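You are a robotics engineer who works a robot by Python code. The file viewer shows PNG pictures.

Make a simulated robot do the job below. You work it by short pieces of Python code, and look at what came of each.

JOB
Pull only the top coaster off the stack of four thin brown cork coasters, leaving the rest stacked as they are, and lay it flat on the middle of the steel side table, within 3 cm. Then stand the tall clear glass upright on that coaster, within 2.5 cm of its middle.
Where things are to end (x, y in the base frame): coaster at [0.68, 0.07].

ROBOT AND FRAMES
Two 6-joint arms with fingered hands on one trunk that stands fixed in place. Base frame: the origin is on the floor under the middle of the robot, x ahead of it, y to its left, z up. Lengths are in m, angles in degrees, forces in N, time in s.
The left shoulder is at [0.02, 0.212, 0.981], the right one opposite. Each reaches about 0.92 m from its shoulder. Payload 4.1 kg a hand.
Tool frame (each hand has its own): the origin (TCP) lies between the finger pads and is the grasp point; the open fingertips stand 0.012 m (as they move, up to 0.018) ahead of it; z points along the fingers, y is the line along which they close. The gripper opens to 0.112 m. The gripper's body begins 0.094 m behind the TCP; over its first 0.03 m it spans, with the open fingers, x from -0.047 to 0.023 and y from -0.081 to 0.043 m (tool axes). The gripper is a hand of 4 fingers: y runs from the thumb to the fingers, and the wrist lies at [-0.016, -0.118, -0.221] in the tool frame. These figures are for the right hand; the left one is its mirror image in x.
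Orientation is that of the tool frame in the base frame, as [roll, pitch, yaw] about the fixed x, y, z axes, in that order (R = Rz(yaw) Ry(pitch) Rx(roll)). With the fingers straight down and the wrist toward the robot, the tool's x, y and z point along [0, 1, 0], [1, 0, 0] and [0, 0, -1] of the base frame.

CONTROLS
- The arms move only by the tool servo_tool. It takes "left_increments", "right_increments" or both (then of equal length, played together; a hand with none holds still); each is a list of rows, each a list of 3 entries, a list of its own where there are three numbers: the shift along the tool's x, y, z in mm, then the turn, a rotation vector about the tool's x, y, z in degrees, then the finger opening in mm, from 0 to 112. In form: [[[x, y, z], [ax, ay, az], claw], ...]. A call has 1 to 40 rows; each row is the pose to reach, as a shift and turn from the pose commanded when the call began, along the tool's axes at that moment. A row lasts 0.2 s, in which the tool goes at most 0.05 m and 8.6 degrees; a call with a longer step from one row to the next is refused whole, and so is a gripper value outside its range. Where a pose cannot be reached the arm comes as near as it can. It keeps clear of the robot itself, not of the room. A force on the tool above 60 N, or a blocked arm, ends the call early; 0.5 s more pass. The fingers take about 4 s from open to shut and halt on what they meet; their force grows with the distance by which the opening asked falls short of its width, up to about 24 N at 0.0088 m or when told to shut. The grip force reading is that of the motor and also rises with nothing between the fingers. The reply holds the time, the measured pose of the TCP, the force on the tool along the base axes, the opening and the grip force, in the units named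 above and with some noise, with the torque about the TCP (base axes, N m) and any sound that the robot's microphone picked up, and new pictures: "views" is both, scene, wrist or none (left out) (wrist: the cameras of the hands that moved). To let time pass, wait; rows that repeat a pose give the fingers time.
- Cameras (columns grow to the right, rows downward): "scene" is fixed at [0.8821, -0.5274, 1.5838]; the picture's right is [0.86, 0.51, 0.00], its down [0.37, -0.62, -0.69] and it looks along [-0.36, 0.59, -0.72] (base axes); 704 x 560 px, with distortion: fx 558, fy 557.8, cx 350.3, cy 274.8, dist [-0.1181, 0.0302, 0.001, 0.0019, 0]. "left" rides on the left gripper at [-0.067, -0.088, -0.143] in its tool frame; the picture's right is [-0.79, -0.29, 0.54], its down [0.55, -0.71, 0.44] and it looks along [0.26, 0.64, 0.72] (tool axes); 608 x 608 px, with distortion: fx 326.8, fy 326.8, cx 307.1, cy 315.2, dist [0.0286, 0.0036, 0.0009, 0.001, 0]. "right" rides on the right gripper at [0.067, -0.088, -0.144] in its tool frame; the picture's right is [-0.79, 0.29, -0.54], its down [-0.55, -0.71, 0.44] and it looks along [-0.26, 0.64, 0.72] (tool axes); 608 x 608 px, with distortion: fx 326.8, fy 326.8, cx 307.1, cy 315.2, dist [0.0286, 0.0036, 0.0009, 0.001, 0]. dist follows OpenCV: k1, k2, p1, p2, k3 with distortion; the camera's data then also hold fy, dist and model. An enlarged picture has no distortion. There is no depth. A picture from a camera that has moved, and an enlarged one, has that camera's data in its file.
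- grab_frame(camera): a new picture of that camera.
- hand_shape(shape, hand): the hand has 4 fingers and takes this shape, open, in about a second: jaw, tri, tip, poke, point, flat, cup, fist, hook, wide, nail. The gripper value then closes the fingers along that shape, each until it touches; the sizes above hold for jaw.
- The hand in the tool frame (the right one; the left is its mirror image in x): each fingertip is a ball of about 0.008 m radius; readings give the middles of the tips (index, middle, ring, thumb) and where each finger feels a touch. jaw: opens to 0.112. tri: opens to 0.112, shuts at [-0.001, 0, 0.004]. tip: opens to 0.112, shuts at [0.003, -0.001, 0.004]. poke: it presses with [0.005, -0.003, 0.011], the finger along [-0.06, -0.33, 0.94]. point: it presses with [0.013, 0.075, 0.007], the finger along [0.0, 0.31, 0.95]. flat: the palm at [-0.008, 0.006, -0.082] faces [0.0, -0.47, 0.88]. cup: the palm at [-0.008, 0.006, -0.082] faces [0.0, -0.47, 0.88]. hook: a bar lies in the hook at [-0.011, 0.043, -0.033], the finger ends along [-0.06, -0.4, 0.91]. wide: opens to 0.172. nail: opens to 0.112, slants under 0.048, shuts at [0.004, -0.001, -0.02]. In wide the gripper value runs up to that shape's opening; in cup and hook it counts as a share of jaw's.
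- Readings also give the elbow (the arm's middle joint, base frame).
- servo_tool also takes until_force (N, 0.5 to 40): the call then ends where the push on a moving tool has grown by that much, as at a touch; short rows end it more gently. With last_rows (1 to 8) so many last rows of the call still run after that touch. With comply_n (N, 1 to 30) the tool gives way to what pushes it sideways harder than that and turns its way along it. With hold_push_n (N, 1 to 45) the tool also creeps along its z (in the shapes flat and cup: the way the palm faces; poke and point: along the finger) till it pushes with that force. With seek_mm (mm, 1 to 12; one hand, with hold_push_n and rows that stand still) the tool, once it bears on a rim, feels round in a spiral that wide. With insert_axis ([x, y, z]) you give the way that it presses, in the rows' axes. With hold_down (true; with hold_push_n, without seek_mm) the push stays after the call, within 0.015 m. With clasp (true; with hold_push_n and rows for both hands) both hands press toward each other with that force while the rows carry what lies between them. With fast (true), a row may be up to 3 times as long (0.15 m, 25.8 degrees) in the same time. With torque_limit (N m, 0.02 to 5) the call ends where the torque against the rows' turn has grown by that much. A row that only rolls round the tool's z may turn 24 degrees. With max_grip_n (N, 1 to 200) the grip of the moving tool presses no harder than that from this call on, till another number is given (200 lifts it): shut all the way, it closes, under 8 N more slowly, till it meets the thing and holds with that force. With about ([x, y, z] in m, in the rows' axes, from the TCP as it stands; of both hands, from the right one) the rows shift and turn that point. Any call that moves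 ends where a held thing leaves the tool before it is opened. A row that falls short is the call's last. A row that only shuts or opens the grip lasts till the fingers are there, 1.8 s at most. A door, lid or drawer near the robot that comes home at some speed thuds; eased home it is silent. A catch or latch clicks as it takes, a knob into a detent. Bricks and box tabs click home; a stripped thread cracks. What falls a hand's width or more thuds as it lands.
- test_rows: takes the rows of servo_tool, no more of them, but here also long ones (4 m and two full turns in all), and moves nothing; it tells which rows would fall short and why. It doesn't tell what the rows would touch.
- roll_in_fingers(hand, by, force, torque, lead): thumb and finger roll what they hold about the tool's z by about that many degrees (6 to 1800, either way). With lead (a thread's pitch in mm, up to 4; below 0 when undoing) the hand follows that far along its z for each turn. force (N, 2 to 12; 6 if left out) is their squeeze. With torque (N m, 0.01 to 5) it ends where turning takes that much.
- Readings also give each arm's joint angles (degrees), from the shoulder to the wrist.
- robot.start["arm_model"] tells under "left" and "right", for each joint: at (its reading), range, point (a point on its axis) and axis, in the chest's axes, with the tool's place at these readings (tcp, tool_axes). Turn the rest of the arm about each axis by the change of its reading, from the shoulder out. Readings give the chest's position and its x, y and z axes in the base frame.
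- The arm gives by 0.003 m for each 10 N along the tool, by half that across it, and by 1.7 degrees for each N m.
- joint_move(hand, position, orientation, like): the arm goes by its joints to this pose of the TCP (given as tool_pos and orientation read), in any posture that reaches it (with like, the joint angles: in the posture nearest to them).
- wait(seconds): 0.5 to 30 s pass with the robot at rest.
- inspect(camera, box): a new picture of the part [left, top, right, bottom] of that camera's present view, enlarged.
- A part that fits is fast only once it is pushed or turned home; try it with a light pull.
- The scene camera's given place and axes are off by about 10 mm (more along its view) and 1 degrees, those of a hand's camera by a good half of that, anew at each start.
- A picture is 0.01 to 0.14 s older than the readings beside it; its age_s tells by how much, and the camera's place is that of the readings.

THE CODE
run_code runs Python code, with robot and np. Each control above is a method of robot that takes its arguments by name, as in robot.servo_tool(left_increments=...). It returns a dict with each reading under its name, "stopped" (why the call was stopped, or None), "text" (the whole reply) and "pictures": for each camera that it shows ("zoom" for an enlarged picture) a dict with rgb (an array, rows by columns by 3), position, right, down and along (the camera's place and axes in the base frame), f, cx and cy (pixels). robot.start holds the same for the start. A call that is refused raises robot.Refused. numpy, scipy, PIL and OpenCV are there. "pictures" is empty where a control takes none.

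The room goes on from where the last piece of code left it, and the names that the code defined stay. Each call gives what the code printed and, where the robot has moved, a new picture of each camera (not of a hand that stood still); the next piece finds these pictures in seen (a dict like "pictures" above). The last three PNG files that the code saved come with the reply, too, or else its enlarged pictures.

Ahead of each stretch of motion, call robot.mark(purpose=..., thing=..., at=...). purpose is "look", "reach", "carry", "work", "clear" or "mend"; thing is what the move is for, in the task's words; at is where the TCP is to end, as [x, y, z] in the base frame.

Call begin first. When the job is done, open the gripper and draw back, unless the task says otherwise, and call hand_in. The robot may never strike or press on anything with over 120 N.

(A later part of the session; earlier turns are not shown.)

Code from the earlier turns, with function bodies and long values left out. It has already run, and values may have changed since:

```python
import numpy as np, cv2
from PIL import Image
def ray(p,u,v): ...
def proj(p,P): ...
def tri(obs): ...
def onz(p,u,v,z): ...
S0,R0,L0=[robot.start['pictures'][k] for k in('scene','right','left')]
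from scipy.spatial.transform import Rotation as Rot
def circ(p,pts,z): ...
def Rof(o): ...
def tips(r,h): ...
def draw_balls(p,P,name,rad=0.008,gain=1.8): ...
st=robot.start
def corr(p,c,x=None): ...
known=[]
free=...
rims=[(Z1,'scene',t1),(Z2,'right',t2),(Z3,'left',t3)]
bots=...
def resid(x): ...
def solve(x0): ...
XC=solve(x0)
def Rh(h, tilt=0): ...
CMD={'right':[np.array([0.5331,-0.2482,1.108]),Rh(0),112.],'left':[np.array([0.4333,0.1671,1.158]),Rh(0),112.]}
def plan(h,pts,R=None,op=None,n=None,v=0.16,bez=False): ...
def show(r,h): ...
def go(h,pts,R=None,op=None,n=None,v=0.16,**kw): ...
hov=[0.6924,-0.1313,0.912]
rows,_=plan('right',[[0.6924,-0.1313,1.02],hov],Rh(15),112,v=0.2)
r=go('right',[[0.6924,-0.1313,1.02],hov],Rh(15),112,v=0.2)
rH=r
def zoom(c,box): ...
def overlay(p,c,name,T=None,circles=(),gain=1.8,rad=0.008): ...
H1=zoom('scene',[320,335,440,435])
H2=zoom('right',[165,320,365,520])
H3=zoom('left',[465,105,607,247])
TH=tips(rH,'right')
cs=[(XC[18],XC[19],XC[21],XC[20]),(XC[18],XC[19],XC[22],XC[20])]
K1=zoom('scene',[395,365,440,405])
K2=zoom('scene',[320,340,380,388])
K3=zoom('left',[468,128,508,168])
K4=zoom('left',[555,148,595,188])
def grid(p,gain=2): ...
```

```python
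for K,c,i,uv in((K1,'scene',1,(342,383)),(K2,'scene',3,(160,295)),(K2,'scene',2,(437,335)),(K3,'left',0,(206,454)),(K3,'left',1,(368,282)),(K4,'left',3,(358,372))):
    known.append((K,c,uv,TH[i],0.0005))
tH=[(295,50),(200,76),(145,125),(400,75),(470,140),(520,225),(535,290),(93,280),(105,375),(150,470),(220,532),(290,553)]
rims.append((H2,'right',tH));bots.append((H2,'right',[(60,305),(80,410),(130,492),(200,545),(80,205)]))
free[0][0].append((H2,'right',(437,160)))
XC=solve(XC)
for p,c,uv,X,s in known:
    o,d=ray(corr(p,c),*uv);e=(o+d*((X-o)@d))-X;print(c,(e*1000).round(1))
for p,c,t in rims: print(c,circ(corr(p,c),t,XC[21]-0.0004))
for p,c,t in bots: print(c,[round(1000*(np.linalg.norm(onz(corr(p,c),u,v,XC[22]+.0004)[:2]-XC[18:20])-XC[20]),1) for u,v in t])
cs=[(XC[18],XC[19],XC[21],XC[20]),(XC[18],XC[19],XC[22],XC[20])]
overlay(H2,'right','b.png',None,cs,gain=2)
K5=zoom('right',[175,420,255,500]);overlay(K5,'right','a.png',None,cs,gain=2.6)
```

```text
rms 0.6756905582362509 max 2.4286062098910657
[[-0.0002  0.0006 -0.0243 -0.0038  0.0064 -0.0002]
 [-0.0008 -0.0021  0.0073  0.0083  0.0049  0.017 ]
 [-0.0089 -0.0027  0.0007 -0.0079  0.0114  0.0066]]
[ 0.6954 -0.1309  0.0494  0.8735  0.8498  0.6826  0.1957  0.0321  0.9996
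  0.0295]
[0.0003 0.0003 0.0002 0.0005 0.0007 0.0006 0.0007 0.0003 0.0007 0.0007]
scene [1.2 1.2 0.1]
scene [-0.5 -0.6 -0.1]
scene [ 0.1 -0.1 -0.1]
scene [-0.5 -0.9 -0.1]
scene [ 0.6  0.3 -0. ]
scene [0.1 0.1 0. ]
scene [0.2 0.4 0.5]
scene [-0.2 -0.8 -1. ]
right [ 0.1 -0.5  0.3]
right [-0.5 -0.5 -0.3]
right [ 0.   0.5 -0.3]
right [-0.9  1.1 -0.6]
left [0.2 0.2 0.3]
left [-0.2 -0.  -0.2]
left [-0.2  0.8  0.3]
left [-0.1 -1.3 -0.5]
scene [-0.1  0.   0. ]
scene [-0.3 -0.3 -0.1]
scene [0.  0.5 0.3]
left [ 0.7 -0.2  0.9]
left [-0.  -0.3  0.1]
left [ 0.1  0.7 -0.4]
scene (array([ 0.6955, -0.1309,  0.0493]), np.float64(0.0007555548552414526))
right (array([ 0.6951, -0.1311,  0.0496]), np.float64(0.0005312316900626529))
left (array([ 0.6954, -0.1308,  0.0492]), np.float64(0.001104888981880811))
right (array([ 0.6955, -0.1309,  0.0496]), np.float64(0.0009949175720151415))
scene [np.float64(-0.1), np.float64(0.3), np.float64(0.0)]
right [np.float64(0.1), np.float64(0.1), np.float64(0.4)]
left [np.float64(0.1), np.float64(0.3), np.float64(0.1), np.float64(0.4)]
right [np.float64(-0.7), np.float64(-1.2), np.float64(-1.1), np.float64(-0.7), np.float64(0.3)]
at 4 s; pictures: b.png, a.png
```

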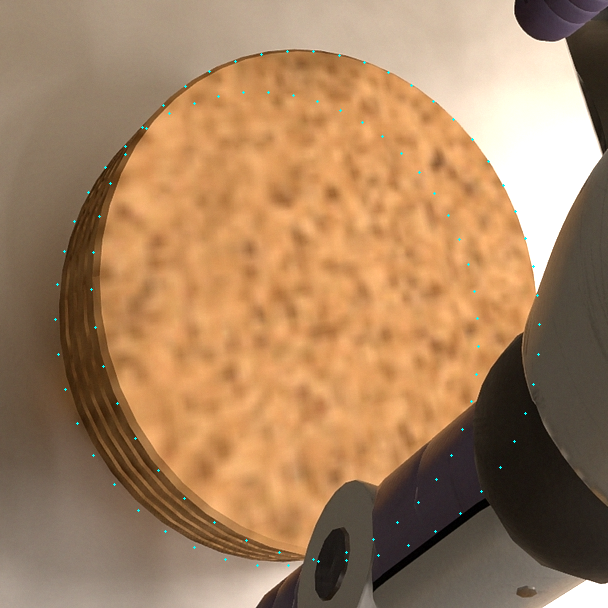

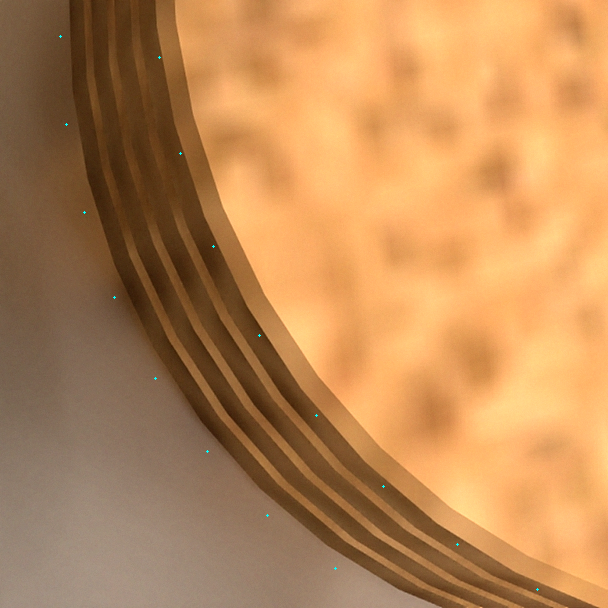

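```python
CMD['right'][0]=np.array(rH['right_tool_pos'])
robot.mark(purpose='reach',thing='top coaster',at=[0.6952,-0.1309,0.880])
r=go('right',[[0.6952,-0.1309,0.90],[0.6952,-0.1309,0.880]],Rh(15,-1.2),106,n=5,max_grip_n=5)
rG=r;TG=tips(r,'right');print(TG, np.linalg.norm(TG[:,:2]-XC[18:20],axis=1)-XC[20]-0.008)
J1=zoom('scene',[320,345,440,440]);J2=zoom('right',[190,280,420,570]);J3=zoom('left',[470,115,600,245])
overlay(J1,'scene','a.png',TG,cs);overlay(J2,'right','b.png',TG[[0,1,3]],cs,gain=2);overlay(J3,'left','c.png',TG[[0,1,3]],cs,gain=1.6)
```

```text
stopped: None t 4.8
  right_tool_pos [0.6939, -0.1298, 0.8805]
  right_orientation [178.8, 0.3, 104.8]
  right_ft_force [-0.3, 0.5, 0.1]
  right_torque [0.02, -0.02, 0.0]
  right_opening 0.1079
  right_gripper_force 0.1
  right_shape tri
  right_fingertips [[0.0127, 0.0593, 0.0051], [-0.0113, 0.0611, 0.0049], [-0.0274, -0.0209, -0.045], [-0.0003, -0.0618, 0.0026]]
  right_joint angles [-11.7, 47.3, 0.0, 84.6, -48.2, 18.8, 32.4]
  right joints allow a turn about the tool's z of [0.0, 0.0]
[[ 0.7481 -0.1024  0.8766]
 [ 0.756  -0.1251  0.8769]
 [ 0.6797 -0.1616  0.9252]
 [ 0.6343 -0.1459  0.8766]] [ 0.0025  0.0034 -0.0229  0.0055]
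at 5 s; pictures: scene, right, a.png, b.png, c.png
```

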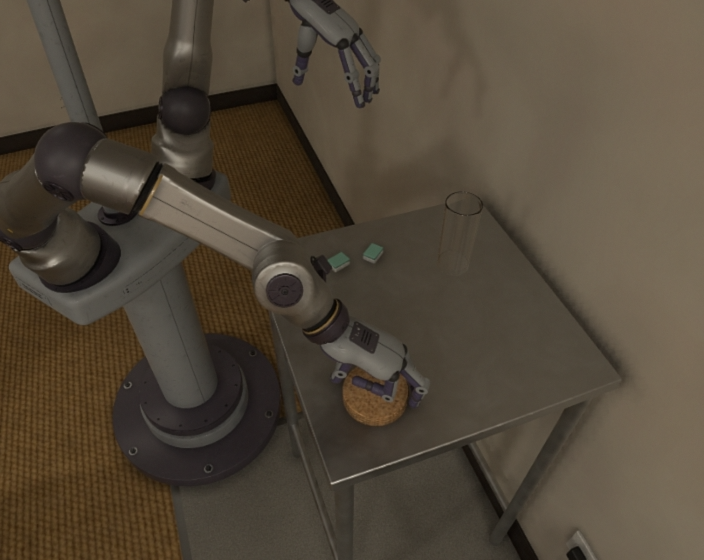

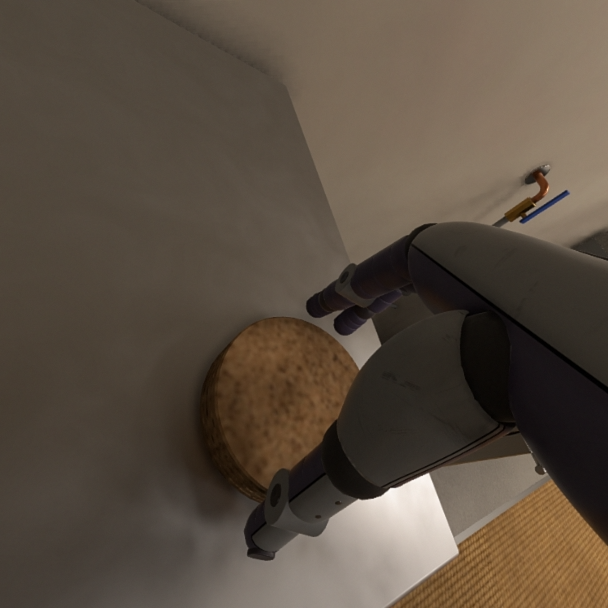

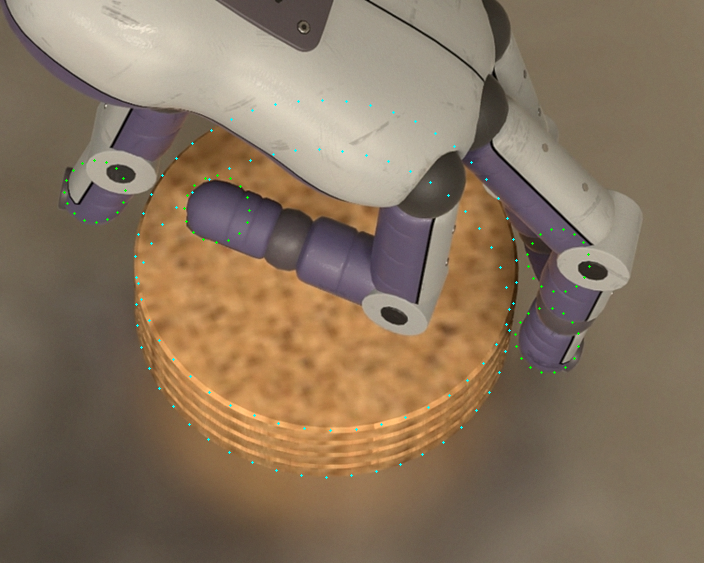

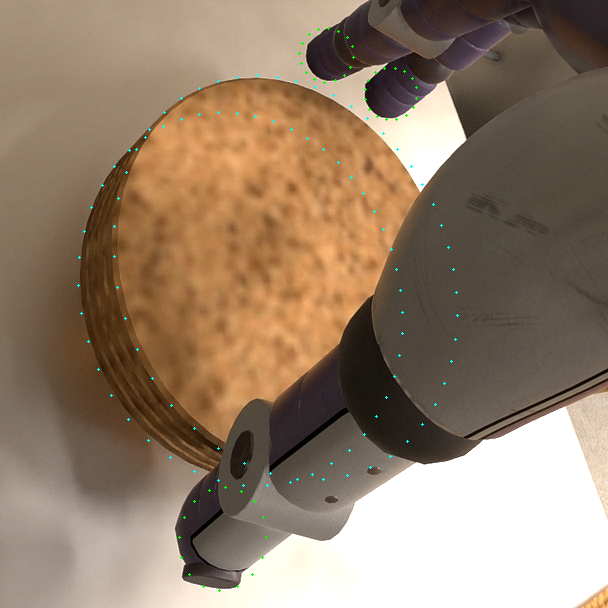

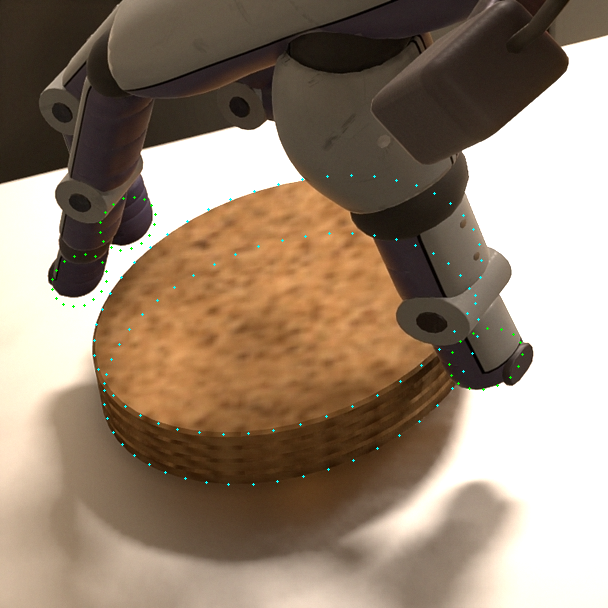

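```python
K1=zoom('scene',[395,377,440,417]);K2=zoom('scene',[320,354,380,402]);K3=zoom('left',[468,145,508,185]);K4=zoom('left',[552,168,592,208])
for K,c,nm in((K1,'scene','k1.png'),(K2,'scene','k2.png'),(K3,'left','k3.png'),(K4,'left','k4.png')):
    overlay(K,c,nm,TG,cs,gain=2);print(K['rgb'].shape,K['f'],proj(corr(K,c),TG).round(0).tolist(),K['position'],K['along'])
Image.fromarray(np.hstack([np.array(Image.open('k1.png')),np.array(Image.open('k2.png'))])).save('a.png')
Image.fromarray(np.hstack([np.array(Image.open('k3.png')),np.array(Image.open('k4.png'))])).save('c.png')
print(tri([(corr(J1,'scene'),550,340),(corr(J3,'left'),126,218)]),TG[1])
print(tri([(corr(J1,'scene'),96,191),(corr(J3,'left'),483,356)]),TG[3])
tJ=[(250,78),(190,94),(145,133),(113,240),(125,320),(160,392),(205,440),(320,94),(370,130),(418,192)]
for z in(0.870,0.8715,0.873,0.8745):print(z,circ(corr(J2,'right'),tJ,z))
```

```text
(563, 704, 3) 7680.4 [[323.0, 171.0], [295.0, 361.0], [-488.0, 50.0], [-777.0, 7.0]] [ 0.8821 -0.5274  1.5838] [-0.3553  0.5934 -0.7222]
(563, 704, 3) 6462.6 [[1115.0, 413.0], [1092.0, 572.0], [433.0, 311.0], [190.0, 275.0]] [ 0.8821 -0.5274  1.5838] [-0.3553  0.5934 -0.7222]
(608, 608, 3) 5030.5 [[259.0, 463.0], [416.0, 279.0], [1354.0, -70.0], [1576.0, 718.0]] [0.3442 0.0999 1.3011] [ 0.6438  0.2582 -0.7203]
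(608, 608, 3) 5040.8 [[-979.0, 99.0], [-822.0, -87.0], [119.0, -436.0], [341.0, 354.0]] [0.3442 0.0999 1.3011] [ 0.6438  0.2582 -0.7203]
(array([ 0.757 , -0.1256,  0.8783]), [0.0, 0.0]) [ 0.756  -0.1251  0.8769]
(array([ 0.6349, -0.146 ,  0.8771]), [0.0001, 0.0001]) [ 0.6343 -0.1459  0.8766]
0.87 (array([ 0.6965, -0.1306,  0.0492]), np.float64(0.0004567854287688064))
0.8715 (array([ 0.6955, -0.1302,  0.0487]), np.float64(0.00045208731850768236))
0.873 (array([ 0.6945, -0.1297,  0.0482]), np.float64(0.00044738920836624035))
0.8745 (array([ 0.6934, -0.1293,  0.0477]), np.float64(0.0004426910981427737))
at 5 s; pictures: k4.png, a.png, c.png
```

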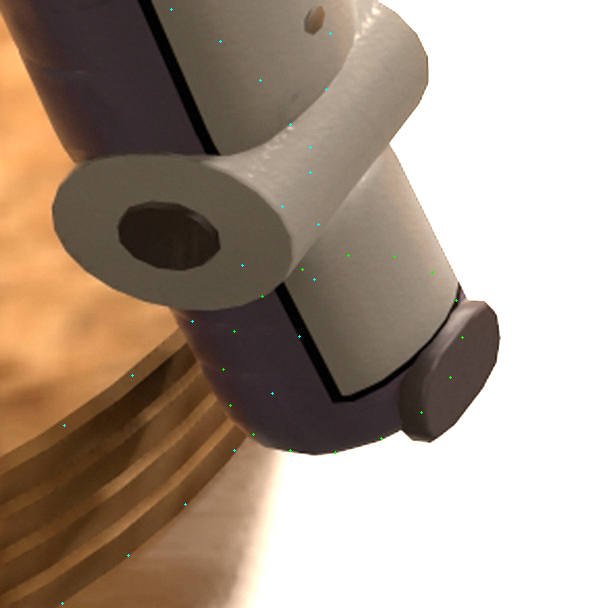

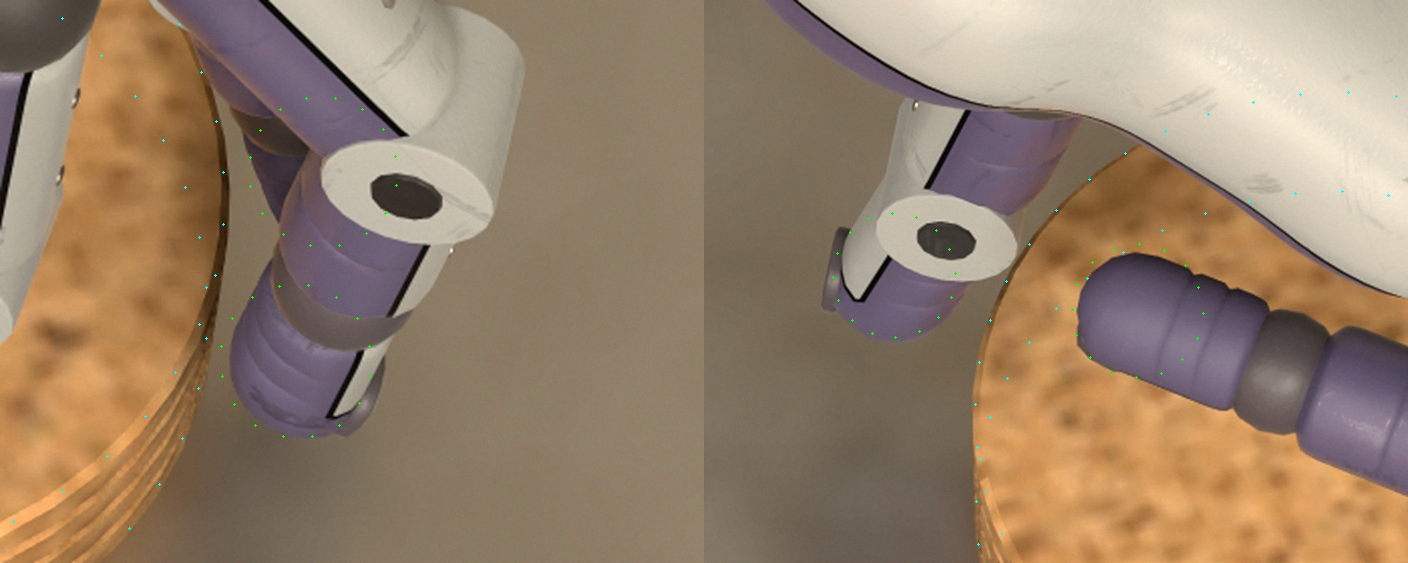

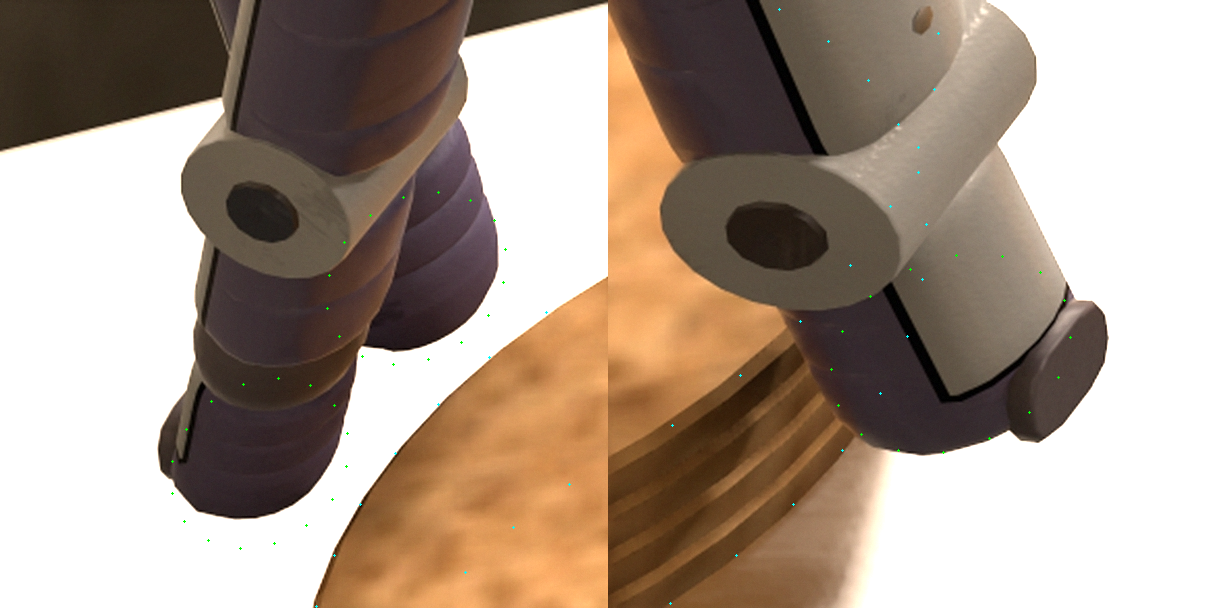

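```python
robot.mark(purpose='reach',thing='top coaster',at=[0.696,-0.131,0.8775])
rows,new=plan('right',[CMD['right'][0]+[0.0008,-0.0004,-0.0025]],None,103,n=2)
last=rows[-1]
rows+=[[last[0],last[1],88.]]
r=robot.servo_tool(right_increments=rows,max_grip_n=5);new[2]=88.;CMD['right']=new;show(r,'right')
TG=tips(r,'right');print(TG, np.linalg.norm(TG[:,:2]-XC[18:20],axis=1)-XC[20]-0.008)
J1=zoom('scene',[320,345,440,440]);J2=zoom('right',[190,280,420,570]);J3=zoom('left',[470,115,600,245])
overlay(J1,'scene','a.png',TG,cs);overlay(J2,'right','b.png',TG[[0,1,3]],cs,gain=2);overlay(J3,'left','c.png',TG[[0,1,3]],cs,gain=1.6)
```

```text
stopped: None t 6.6
  right_tool_pos [0.6947, -0.1325, 0.8776]
  right_orientation [178.8, 0.3, 104.8]
  right_ft_force [-1.1, 1.2, -0.6]
  right_torque [0.03, 0.0, -0.01]
  right_opening 0.0941
  right_gripper_force 5.2
  right_shape tri
  right_fingertips [[0.0118, 0.0535, 0.0056], [-0.0109, 0.054, 0.0036], [-0.0267, -0.0234, -0.0549], [-0.0004, -0.057, 0.0029]]
  right_touch [[0.0104, 0.049, 0.0066], [-0.0095, 0.0484, 0.0056], None, [0.001, -0.05, 0.0027]]
  right_joint angles [-11.4, 47.5, 0.0, 84.8, -48.9, 18.3, 32.9]
  right joints allow a turn about the tool's z of [0.0, 0.0]
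[[ 0.7435 -0.1074  0.8731]
 [ 0.7498 -0.1292  0.8752]
 [ 0.6777 -0.1643  0.9321]
 [ 0.6398 -0.1474  0.8735]] [-0.0039 -0.0031 -0.0196  0.0006]
at 7 s; pictures: scene, right, a.png, b.png, c.png
```

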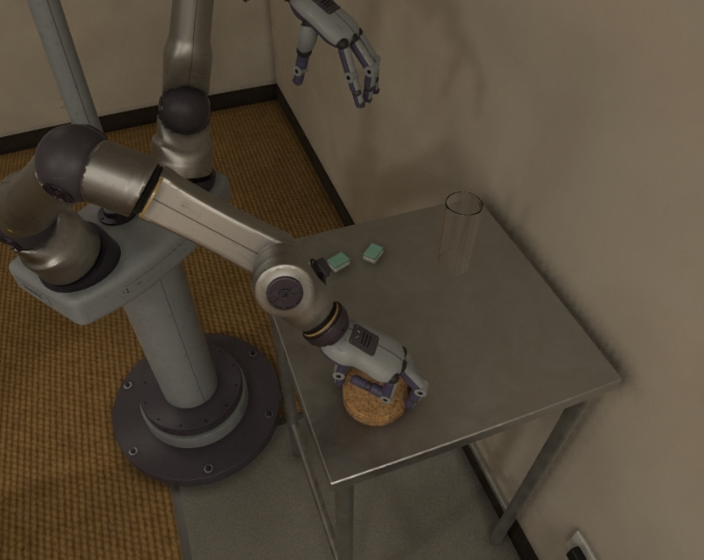

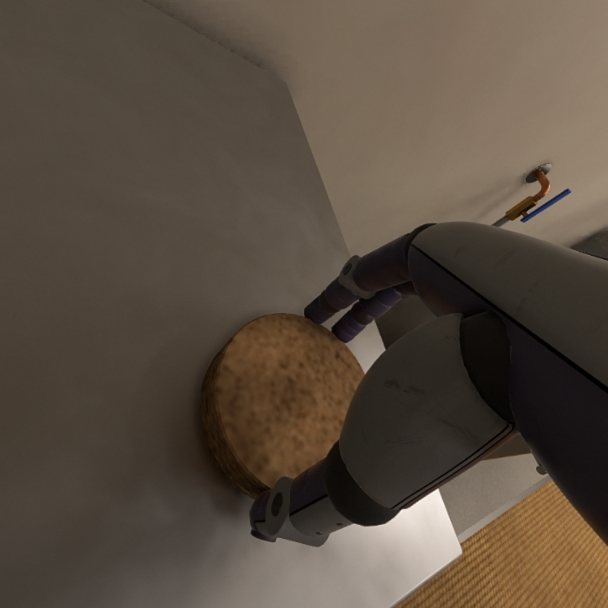

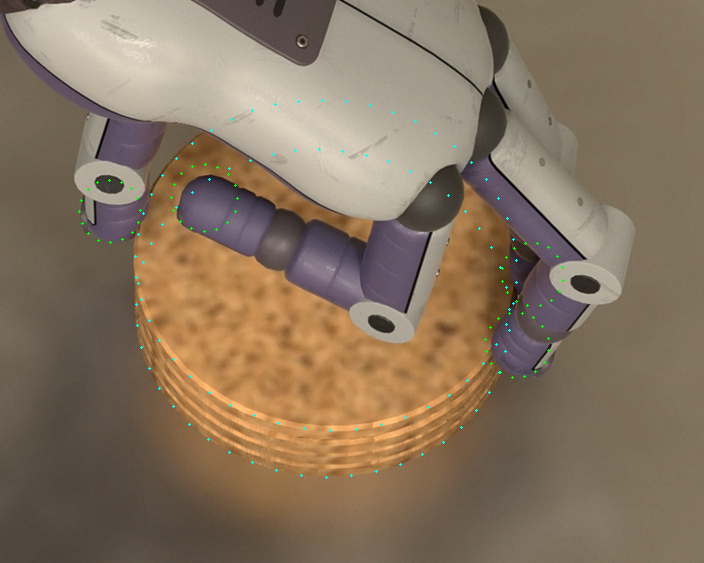

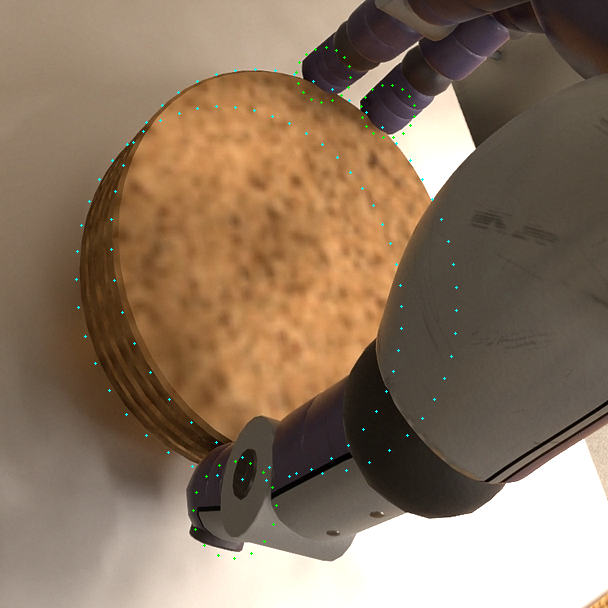

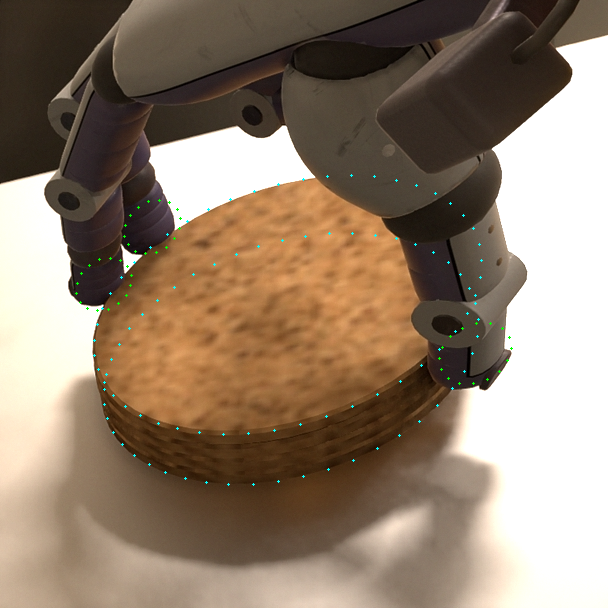

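```python
robot.mark(purpose='carry',thing='top coaster',at=[0.68,0.07,0.861])
r=go('right',[CMD['right'][0]+[0,0,0.022]],n=4)
rL=r
J1=zoom('scene',[320,335,440,440]);J2=zoom('right',[170,280,420,570]);J3=zoom('left',[470,115,600,245])
overlay(J1,'scene','a.png',None,[]);overlay(J2,'right','b.png',None,[],gain=2);overlay(J3,'left','c.png',None,[],gain=1.6)
```

```text
stopped: None t 7.7
  right_tool_pos [0.6958, -0.1323, 0.8997]
  right_orientation [178.7, 0.1, 104.9]
  right_ft_force [-0.1, -0.4, -1.1]
  right_torque [-0.01, 0.01, 0.03]
  right_opening 0.0941
  right_gripper_force 5.0
  right_shape tri
  right_fingertips [[0.0118, 0.0535, 0.0056], [-0.0109, 0.054, 0.0036], [-0.0274, -0.0239, -0.0616], [-0.0004, -0.057, 0.0029]]
  right_touch [[0.0101, 0.048, 0.005], [-0.0099, 0.0477, 0.0062], None, [0.0016, -0.0494, 0.0029]]
  right_joint angles [-12.8, 46.5, 0.0, 81.5, -41.7, 22.1, 26.1]
  right joints allow a turn about the tool's z of [0.0, 0.0]
at 8 s; pictures: scene, right, a.png, b.png, c.png
```

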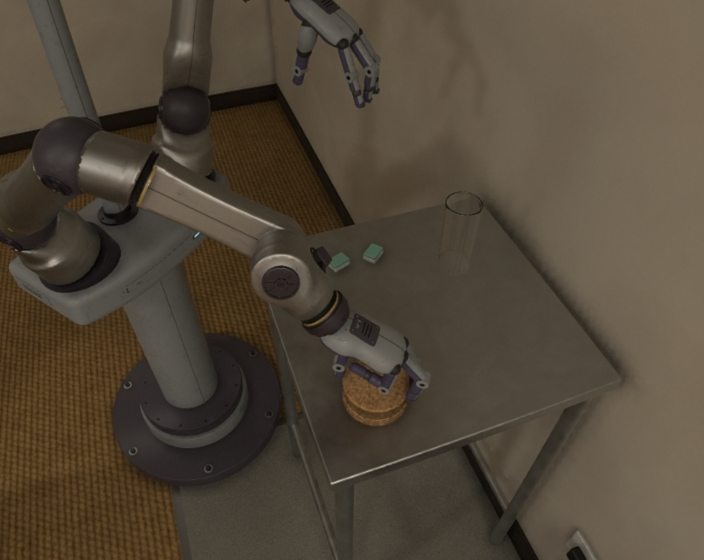

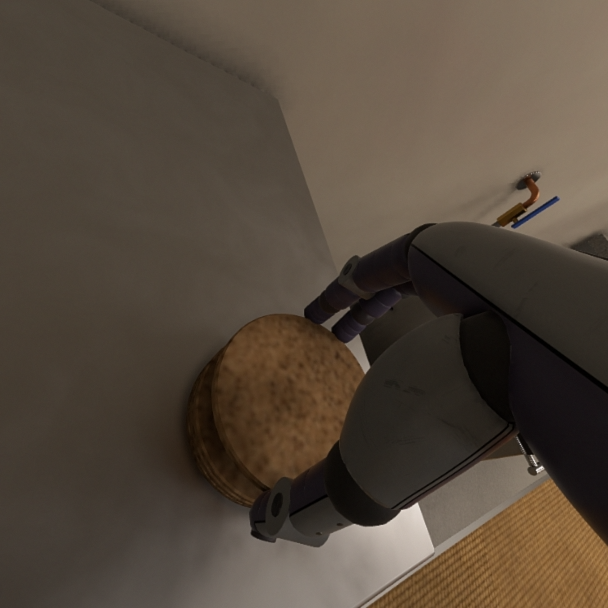

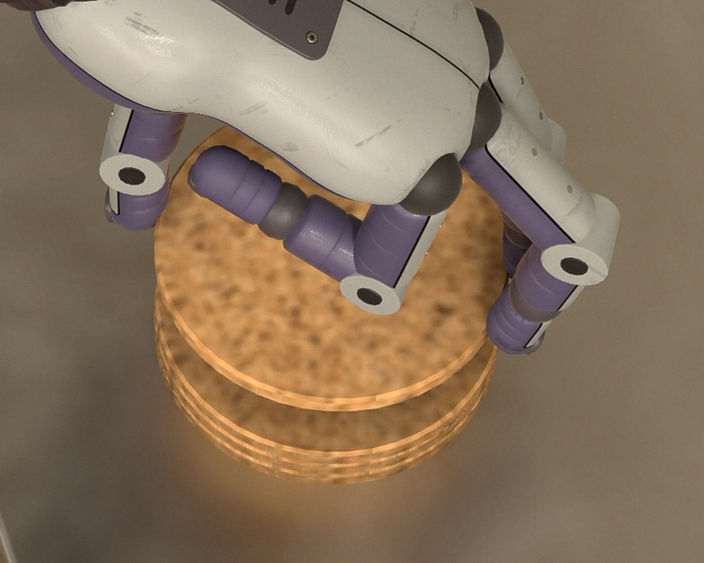

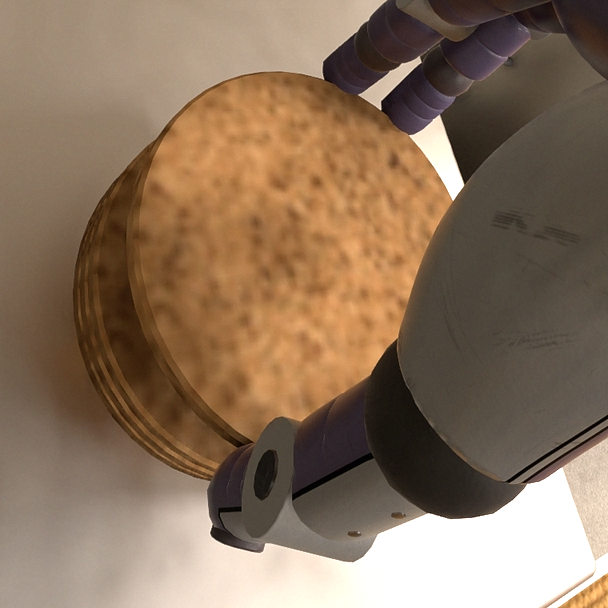

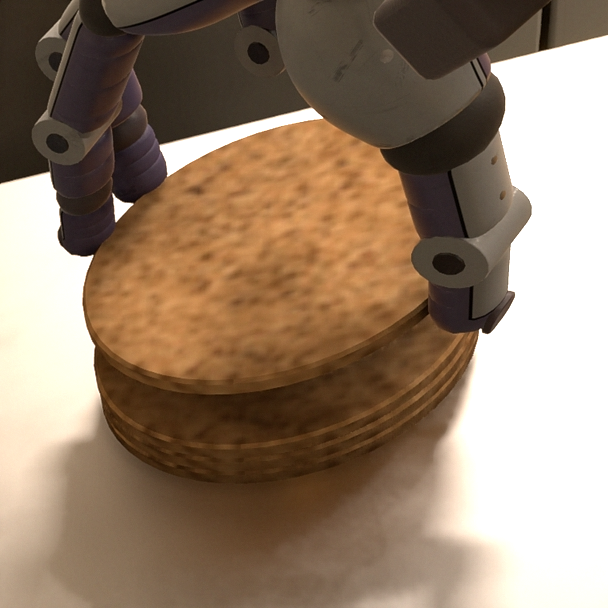

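```python
pts=[[0.69,-0.03,0.915],[0.681,0.070,0.905],[0.681,0.070,0.868]]
rows,_=plan('right',pts,v=0.16)
print(robot.test_rows(right_increments=rows)['text'])
robot.mark(purpose='carry',thing='top coaster',at=[0.681,0.07,0.861])
r=go('right',pts,v=0.16)
if not r['stopped']:
    r=go('right',[[0.681,0.070,0.860]],n=5,until_force=2.5)
print(tips(r,'right'))
c0=proj(corr(S0,'scene'),[0.68,0.07,0.856])[0];c1=proj(corr(L0,'left'),[0.68,0.07,0.856])[0];print(c0,c1)
def box(c,w,h=None):
    h=h or w;return [int(c[0]-w),int(c[1]-h),int(c[0]+w),int(c[1]+h)]
cs2=[(0.68,0.07,0.856,0.0495)]
overlay(zoom('scene',box(c0,60,50)),'scene','a.png',None,cs2);overlay(zoom('left',box(c1,65)),'left','c.png',None,cs2,gain=1.8)
```

```text
every row is in reach
right fingertips at the last pose, as now bent (base frame): [[0.729, 0.094, 0.865], [0.735, 0.073, 0.866], [0.662, 0.037, 0.929], [0.625, 0.055, 0.864]]
stopped: None t 10.3
  right_tool_pos [0.6799, 0.0704, 0.8676]
  right_orientation [178.8, 0.0, 104.9]
  right_ft_force [-0.1, -0.5, -0.4]
  right_torque [-0.02, 0.0, -0.01]
  right_opening 0.0941
  right_gripper_force 4.8
  right_shape tri
  right_fingertips [[0.0118, 0.0535, 0.0056], [-0.0109, 0.054, 0.0036], [-0.0274, -0.0239, -0.0616], [-0.0004, -0.057, 0.0029]]
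  right_touch [[0.0107, 0.0479, 0.0062], [-0.0098, 0.0483, 0.0057], None, [0.0006, -0.0496, 0.0024]]
  right_joint angles [-28.2, 59.9, 0.0, 75.5, -60.3, 26.7, 57.8]
  right joints allow a turn about the tool's z of [50.0, 0.0]
stopped: stopped in row 5 (right hand): the force on the tool changed by as much as was asked; the commanded pose now lies on the row's line, as far along as the tool got t 11.9
  right_tool_pos [0.6789, 0.0694, 0.8622]
  right_orientation [178.9, 0.1, 104.9]
  right_ft_force [0.1, -0.5, 0.1]
  right_torque [-0.01, 0.04, 0.01]
  right_opening 0.0941
  right_gripper_force 4.9
  right_shape tri
  right_fingertips [[0.0118, 0.0535, 0.0056], [-0.0109, 0.054, 0.0036], [-0.0274, -0.0239, -0.0616], [-0.0004, -0.057, 0.0029]]
  right_touch [[0.0097, 0.0478, 0.0065], [-0.0097, 0.0476, 0.0062], None, [0.0016, -0.0501, 0.0042]]
  right_joint angles [-27.9, 60.2, 0.0, 75.9, -61.6, 26.1, 59.0]
  right joints allow a turn about the tool's z of [50.0, 0.0]
 * stopped in row 5 (right hand) the force on the tool changed by as much as was asked; the commanded pose now lies on the row's line, as far along as the tool got
[[0.7277 0.0946 0.8576]
 [0.7339 0.0728 0.8597]
 [0.6617 0.0366 0.9234]
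 [0.624  0.0544 0.8582]]
[422.9421 305.6057] [412.5627 275.9249]
at 12 s; pictures: scene, right, a.png, c.png
```

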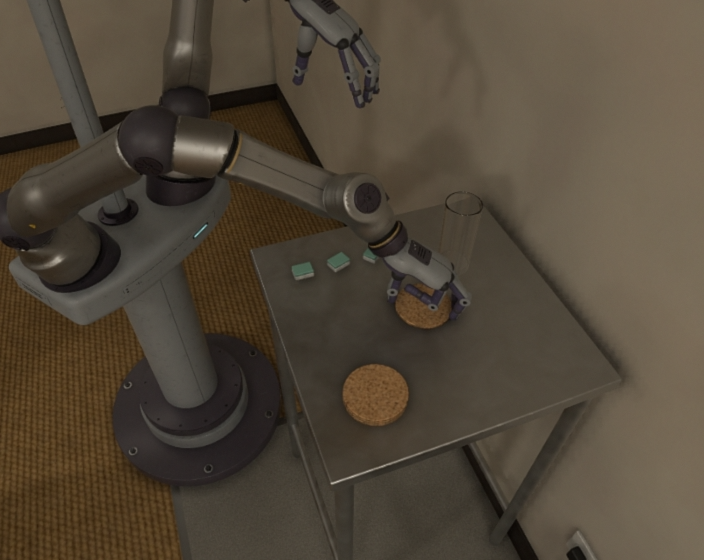

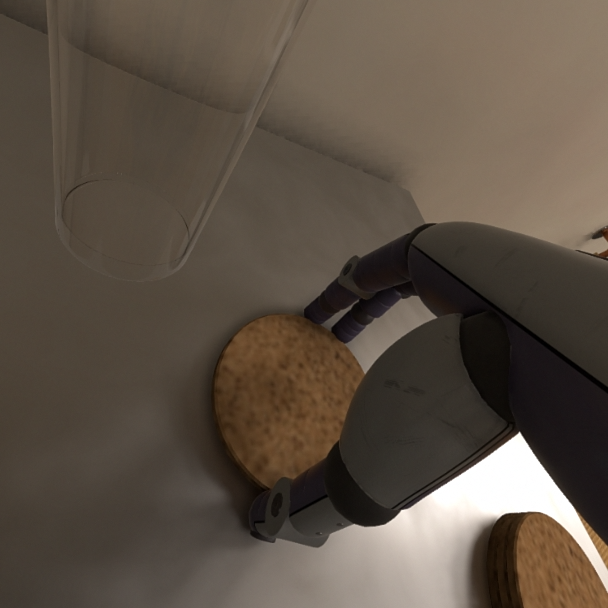

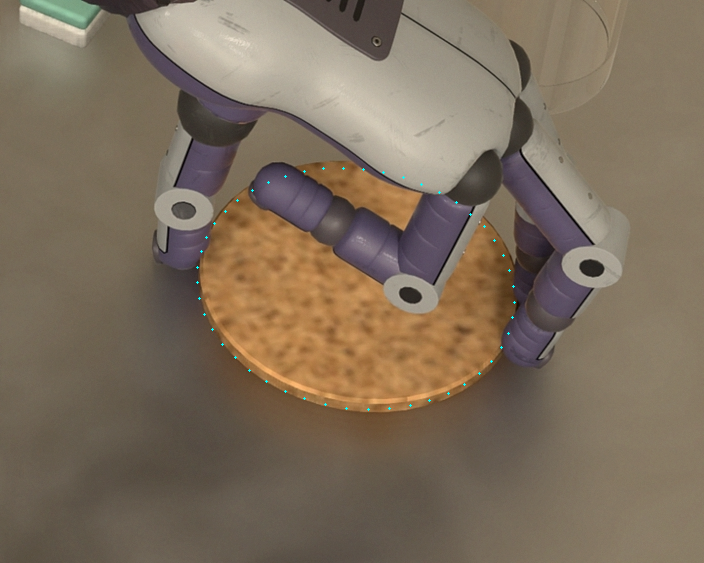

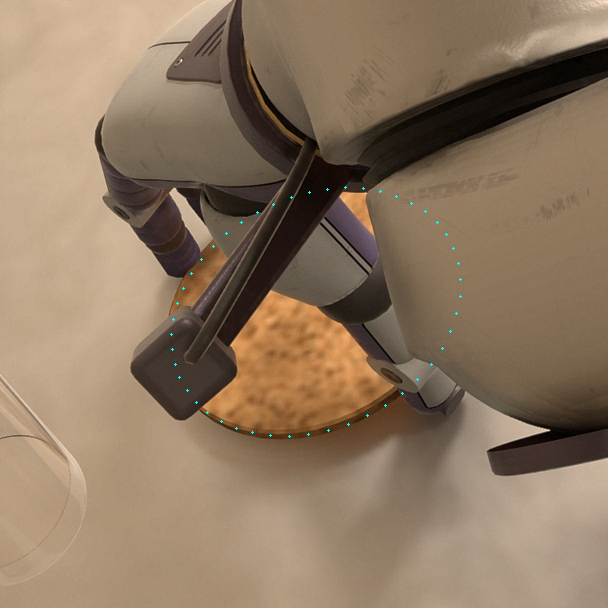

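```python
RG=seen['right']
print('glass bottom from right cam',circ(corr(RG,'right'),[(55,225),(66,247),(85,264),(110,277),(135,282),(160,279),(178,270)],0.8505))
robot.mark(purpose='clear',thing='top coaster',at=[0.56,-0.20,1.04])
r=robot.servo_tool(right_increments=[[[0,0,0],[0,0,0],110.]]);CMD['right'][2]=110.;show(r,'right')
if r['right_opening']>0.104:
    r=go('right',[[0.679,0.066,0.97],[0.64,-0.03,1.02],[0.56,-0.20,1.04]],op=112,v=0.22)
overlay(zoom('scene',box(c0,60,50)),'scene','a.png',None,cs2);overlay(zoom('left',box(c1,65)),'left','c.png',None,cs2,gain=1.8)
```

```text
glass bottom from right cam (array([0.6824, 0.1941, 0.0296]), np.float64(0.0003354364843601472))
stopped: None t 13.8
  right_tool_pos [0.6792, 0.0695, 0.8621]
  right_orientation [178.8, 0.1, 104.9]
  right_ft_force [0.5, 0.1, 0.0]
  right_mean force [0.14, -0.07, -0.03]
  right_torque [0.04, 0.02, 0.03]
  right_opening 0.1041
  right_gripper_force 0.1
  right_shape tri
  right_fingertips [[0.0126, 0.0616, 0.004], [-0.0102, 0.0631, 0.0037], [-0.0265, -0.0216, -0.045], [-0.0004, -0.0637, 0.0018]]
  right_joint angles [-27.8, 60.2, 0.0, 76.0, -61.9, 26.0, 59.3]
  right joints allow a turn about the tool's z of [50.0, 0.0]
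stopped: None t 16.8
  right_tool_pos [0.5597, -0.1997, 1.0386]
  right_orientation [178.7, -0.1, 104.9]
  right_ft_force [0.0, -0.2, -0.4]
  right_torque [0.01, 0.0, -0.01]
  right_opening 0.1073
  right_gripper_force 0.0
  right_shape tri
  right_fingertips [[0.0121, 0.0631, 0.0038], [-0.0116, 0.0646, 0.0036], [-0.0265, -0.0216, -0.045], [0.0003, -0.0653, 0.0005]]
  right_joint angles [-15.4, 17.5, 0.0, 100.7, -32.0, 31.3, 17.0]
  right joints allow a turn about the tool's z of [130.0, 0.0]
at 17 s; pictures: scene, right, a.png, c.png
```

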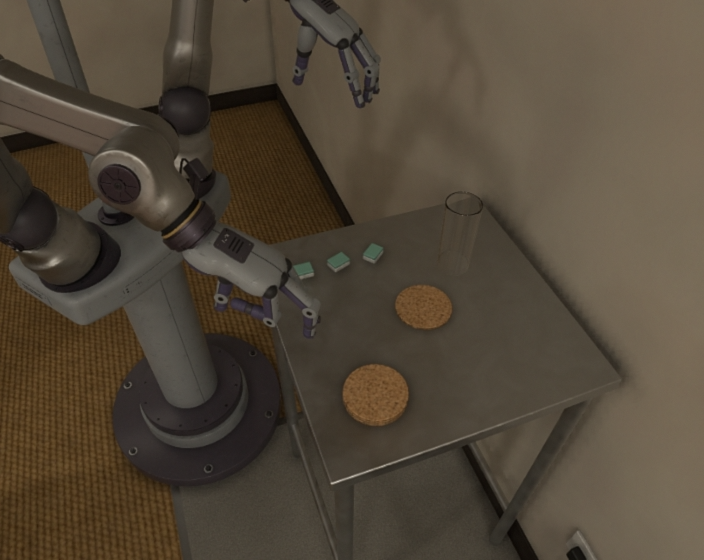

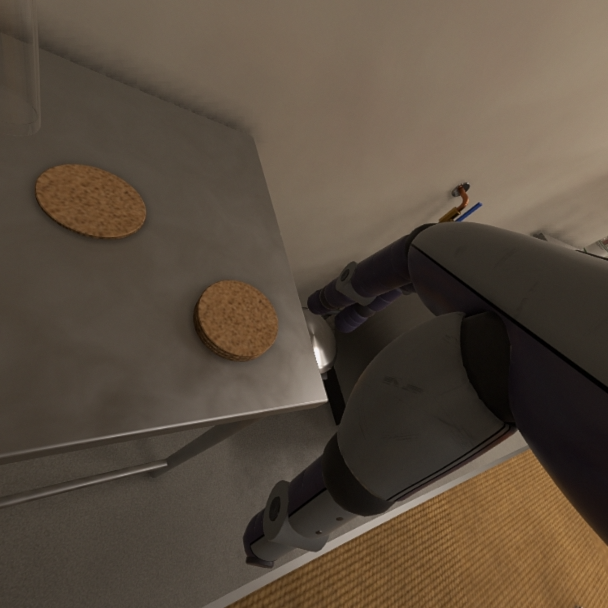

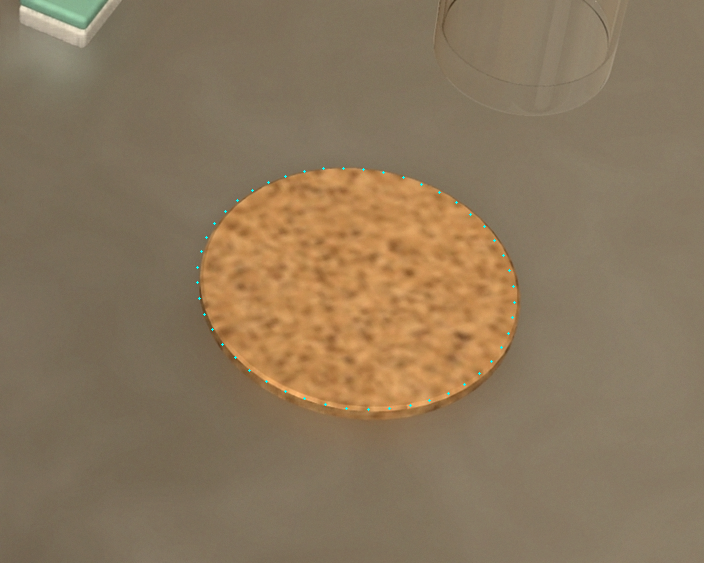

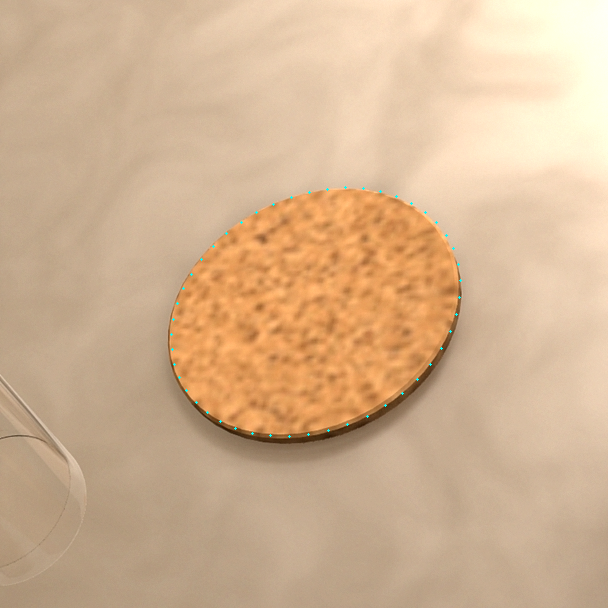

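```python
Xp=tri([(corr(H1,'scene'),395,290),(corr(H3,'left'),238,56)]);print('ring knuckle in tool',Rof(rH['right_orientation']).T@(Xp[0]-rH['right_tool_pos']),Xp[1])
gp=[0.6825,0.195,0.982]
pts=[[0.6825,0.195,1.125],[0.6825,0.195,1.07],gp]
rows,_=plan('left',pts,Rh(0),92,v=0.2)
tt=robot.test_rows(left_increments=rows)['text'];print(tt)
if 'every row is in reach' in tt:
    robot.mark(purpose='reach',thing='tall clear glass',at=gp)
    r=robot.hand_shape(shape='tri',hand='left')
    r=go('left',pts,Rh(0),92,v=0.2)
    TLg=tips(r,'left');print(TLg,np.linalg.norm(TLg[:,:2]-gp[:2],axis=1)-0.04)
    cg=proj(corr(S0,'scene'),[0.6825,0.195,0.96])[0]
    gc=[(0.6825,0.195,0.9996,0.032),(0.6825,0.195,0.85,0.0296)]
    overlay(zoom('scene',box(cg,80,75)),'scene','a.png',TLg,gc);overlay(zoom('left',[200,250,450,520]),'left','c.png',TLg[[0,1,3]],gc,gain=1.8)
```

```text
ring knuckle in tool [-0.0321  0.0294 -0.0314] [0.0051, 0.0051]
every row is in reach
left fingertips at the last pose, as now bent (base frame): [[0.745, 0.183, 0.978], [0.746, 0.206, 0.978], [0.746, 0.229, 0.982], [0.618, 0.195, 0.98]]
stopped: None t 20.8
  left_tool_pos [0.6811, 0.1949, 0.9822]
  left_orientation [179.9, 0.0, 90.0]
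  left_ft_force [0.0, -0.7, -1.0]
  left_torque [0.02, 0.04, 0.0]
  left_opening 0.0929
  left_gripper_force 0.1
  left_shape tri
  left_fingertips [[-0.0111, 0.0545, 0.0047], [0.0111, 0.0541, 0.0035], [0.0267, -0.022, -0.0456], [0.0002, -0.055, 0.0032]]
  left_joint angles [-12.8, 38.7, 0.0, 78.8, -43.4, 35.6, 36.0]
  left joints allow a turn about the tool's z of [50.0, -70.0]
[[0.7356 0.1838 0.9776]
 [0.7352 0.206  0.9788]
 [0.659  0.2216 1.0278]
 [0.6261 0.1951 0.9789]] [ 0.0143  0.0138 -0.0045  0.0164]
at 21 s; pictures: scene, left, a.png, c.png
```

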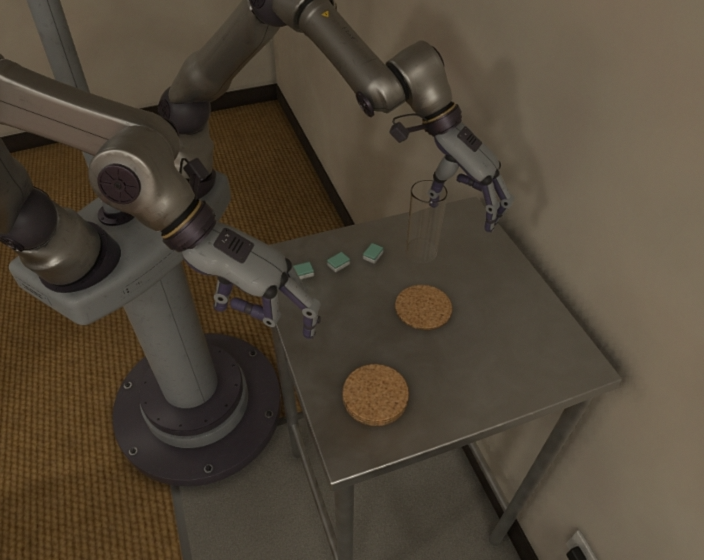

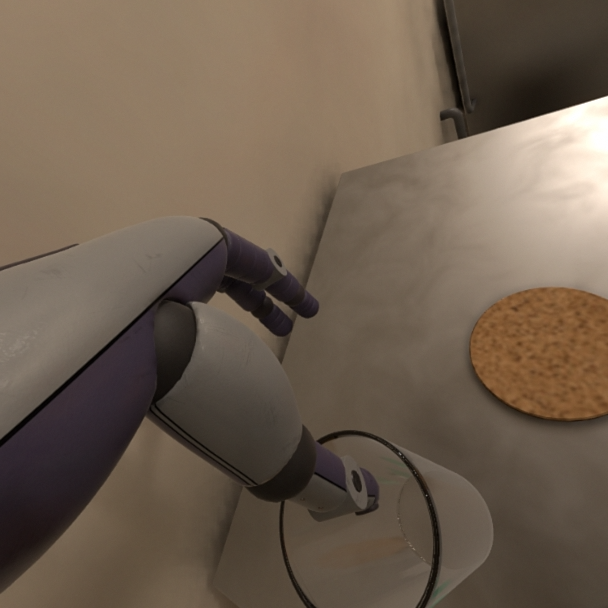

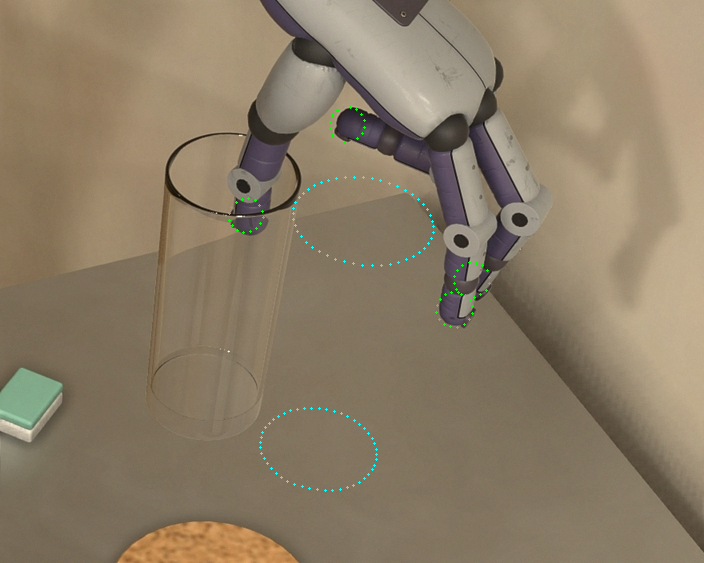

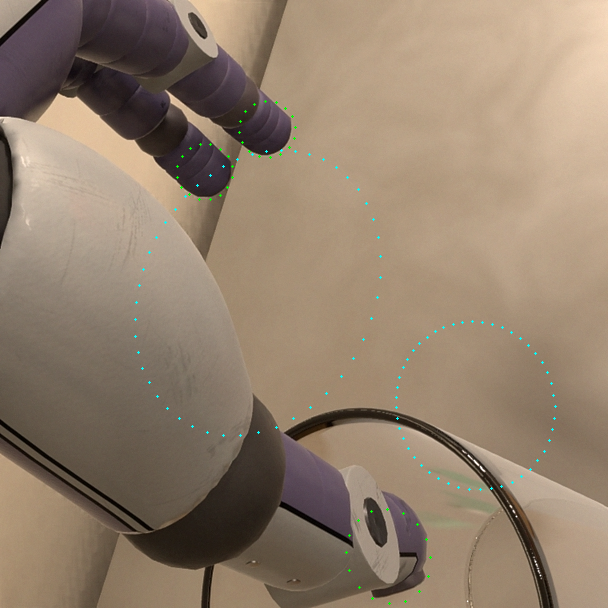

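```python
print(r['text'])
rB=r
A1=zoom('scene',[380,165,490,275]);A2=robot.grab_frame(camera='left')['pictures']['left'];A3=robot.grab_frame(camera='right')['pictures']['right']
print('rim left cam',circ(corr(A2,'left'),[(317,440),(350,430),(390,443),(425,484),(441,540),(432,595),(279,520),(287,570)],0.9996))
print('bottom left cam',circ(corr(A2,'left'),[(493,530),(486,502),(470,483),(487,557)],0.85))
overlay(A1,'scene','a.png',TLg,[]);overlay(A2,'left','b.png',None,[],gain=1.6);overlay(A3,'right','c.png',None,[],gain=1.8)
```

```text
clock: 20.8
left_tool_pos: [0.6811, 0.1949, 0.9822]
left_orientation: [179.9, 0.0, 90.0]
left_ft_force: [0.0, -0.7, -1.0]
left_torque: [0.02, 0.04, 0.0]
left_opening: 0.0929
left_gripper_force: 0.1
left_shape: tri
left_fingertips: [[-0.0111, 0.0545, 0.0047], [0.0111, 0.0541, 0.0035], [0.0267, -0.022, -0.0456], [0.0002, -0.055, 0.0032]]
left_joint angles: [-12.8, 38.7, 0.0, 78.8, -43.4, 35.6, 36.0]
left_elbow: [0.2727, 0.2474, 1.2515]
right_tool_pos: [0.56, -0.1995, 1.0386]
right_orientation: [178.9, -0.1, 104.8]
right_ft_force: [-0.9, -0.3, 0.4]
right_torque: [-0.01, -0.02, 0.01]
right_opening: 0.1073
right_gripper_force: 0.0
right_shape: tri
right_fingertips: [[0.0121, 0.0631, 0.0038], [-0.0116, 0.0646, 0.0036], [-0.0265, -0.0216, -0.045], [0.0003, -0.0653, 0.0005]]
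right_joint angles: [-15.4, 17.6, 0.0, 100.6, -32.1, 31.4, 17.1]
right_elbow: [0.1605, -0.2927, 1.315]
left joints allow a turn about the tool's z of: [50.0, -70.0]
chest position: [0.0005, -0.0, 0.9809]
chest axes: [[1.0, 0.0, 0.0], [0.0, 1.0, 0.0], [0.0, 0.0, 1.0]]
rim left cam (array([0.6171, 0.1952, 0.0319]), np.float64(0.00024191613372694099))
bottom left cam (array([0.6168, 0.195 , 0.0294]), np.float64(0.00034305529650749053))
at 21 s; pictures: a.png, b.png, c.png
```

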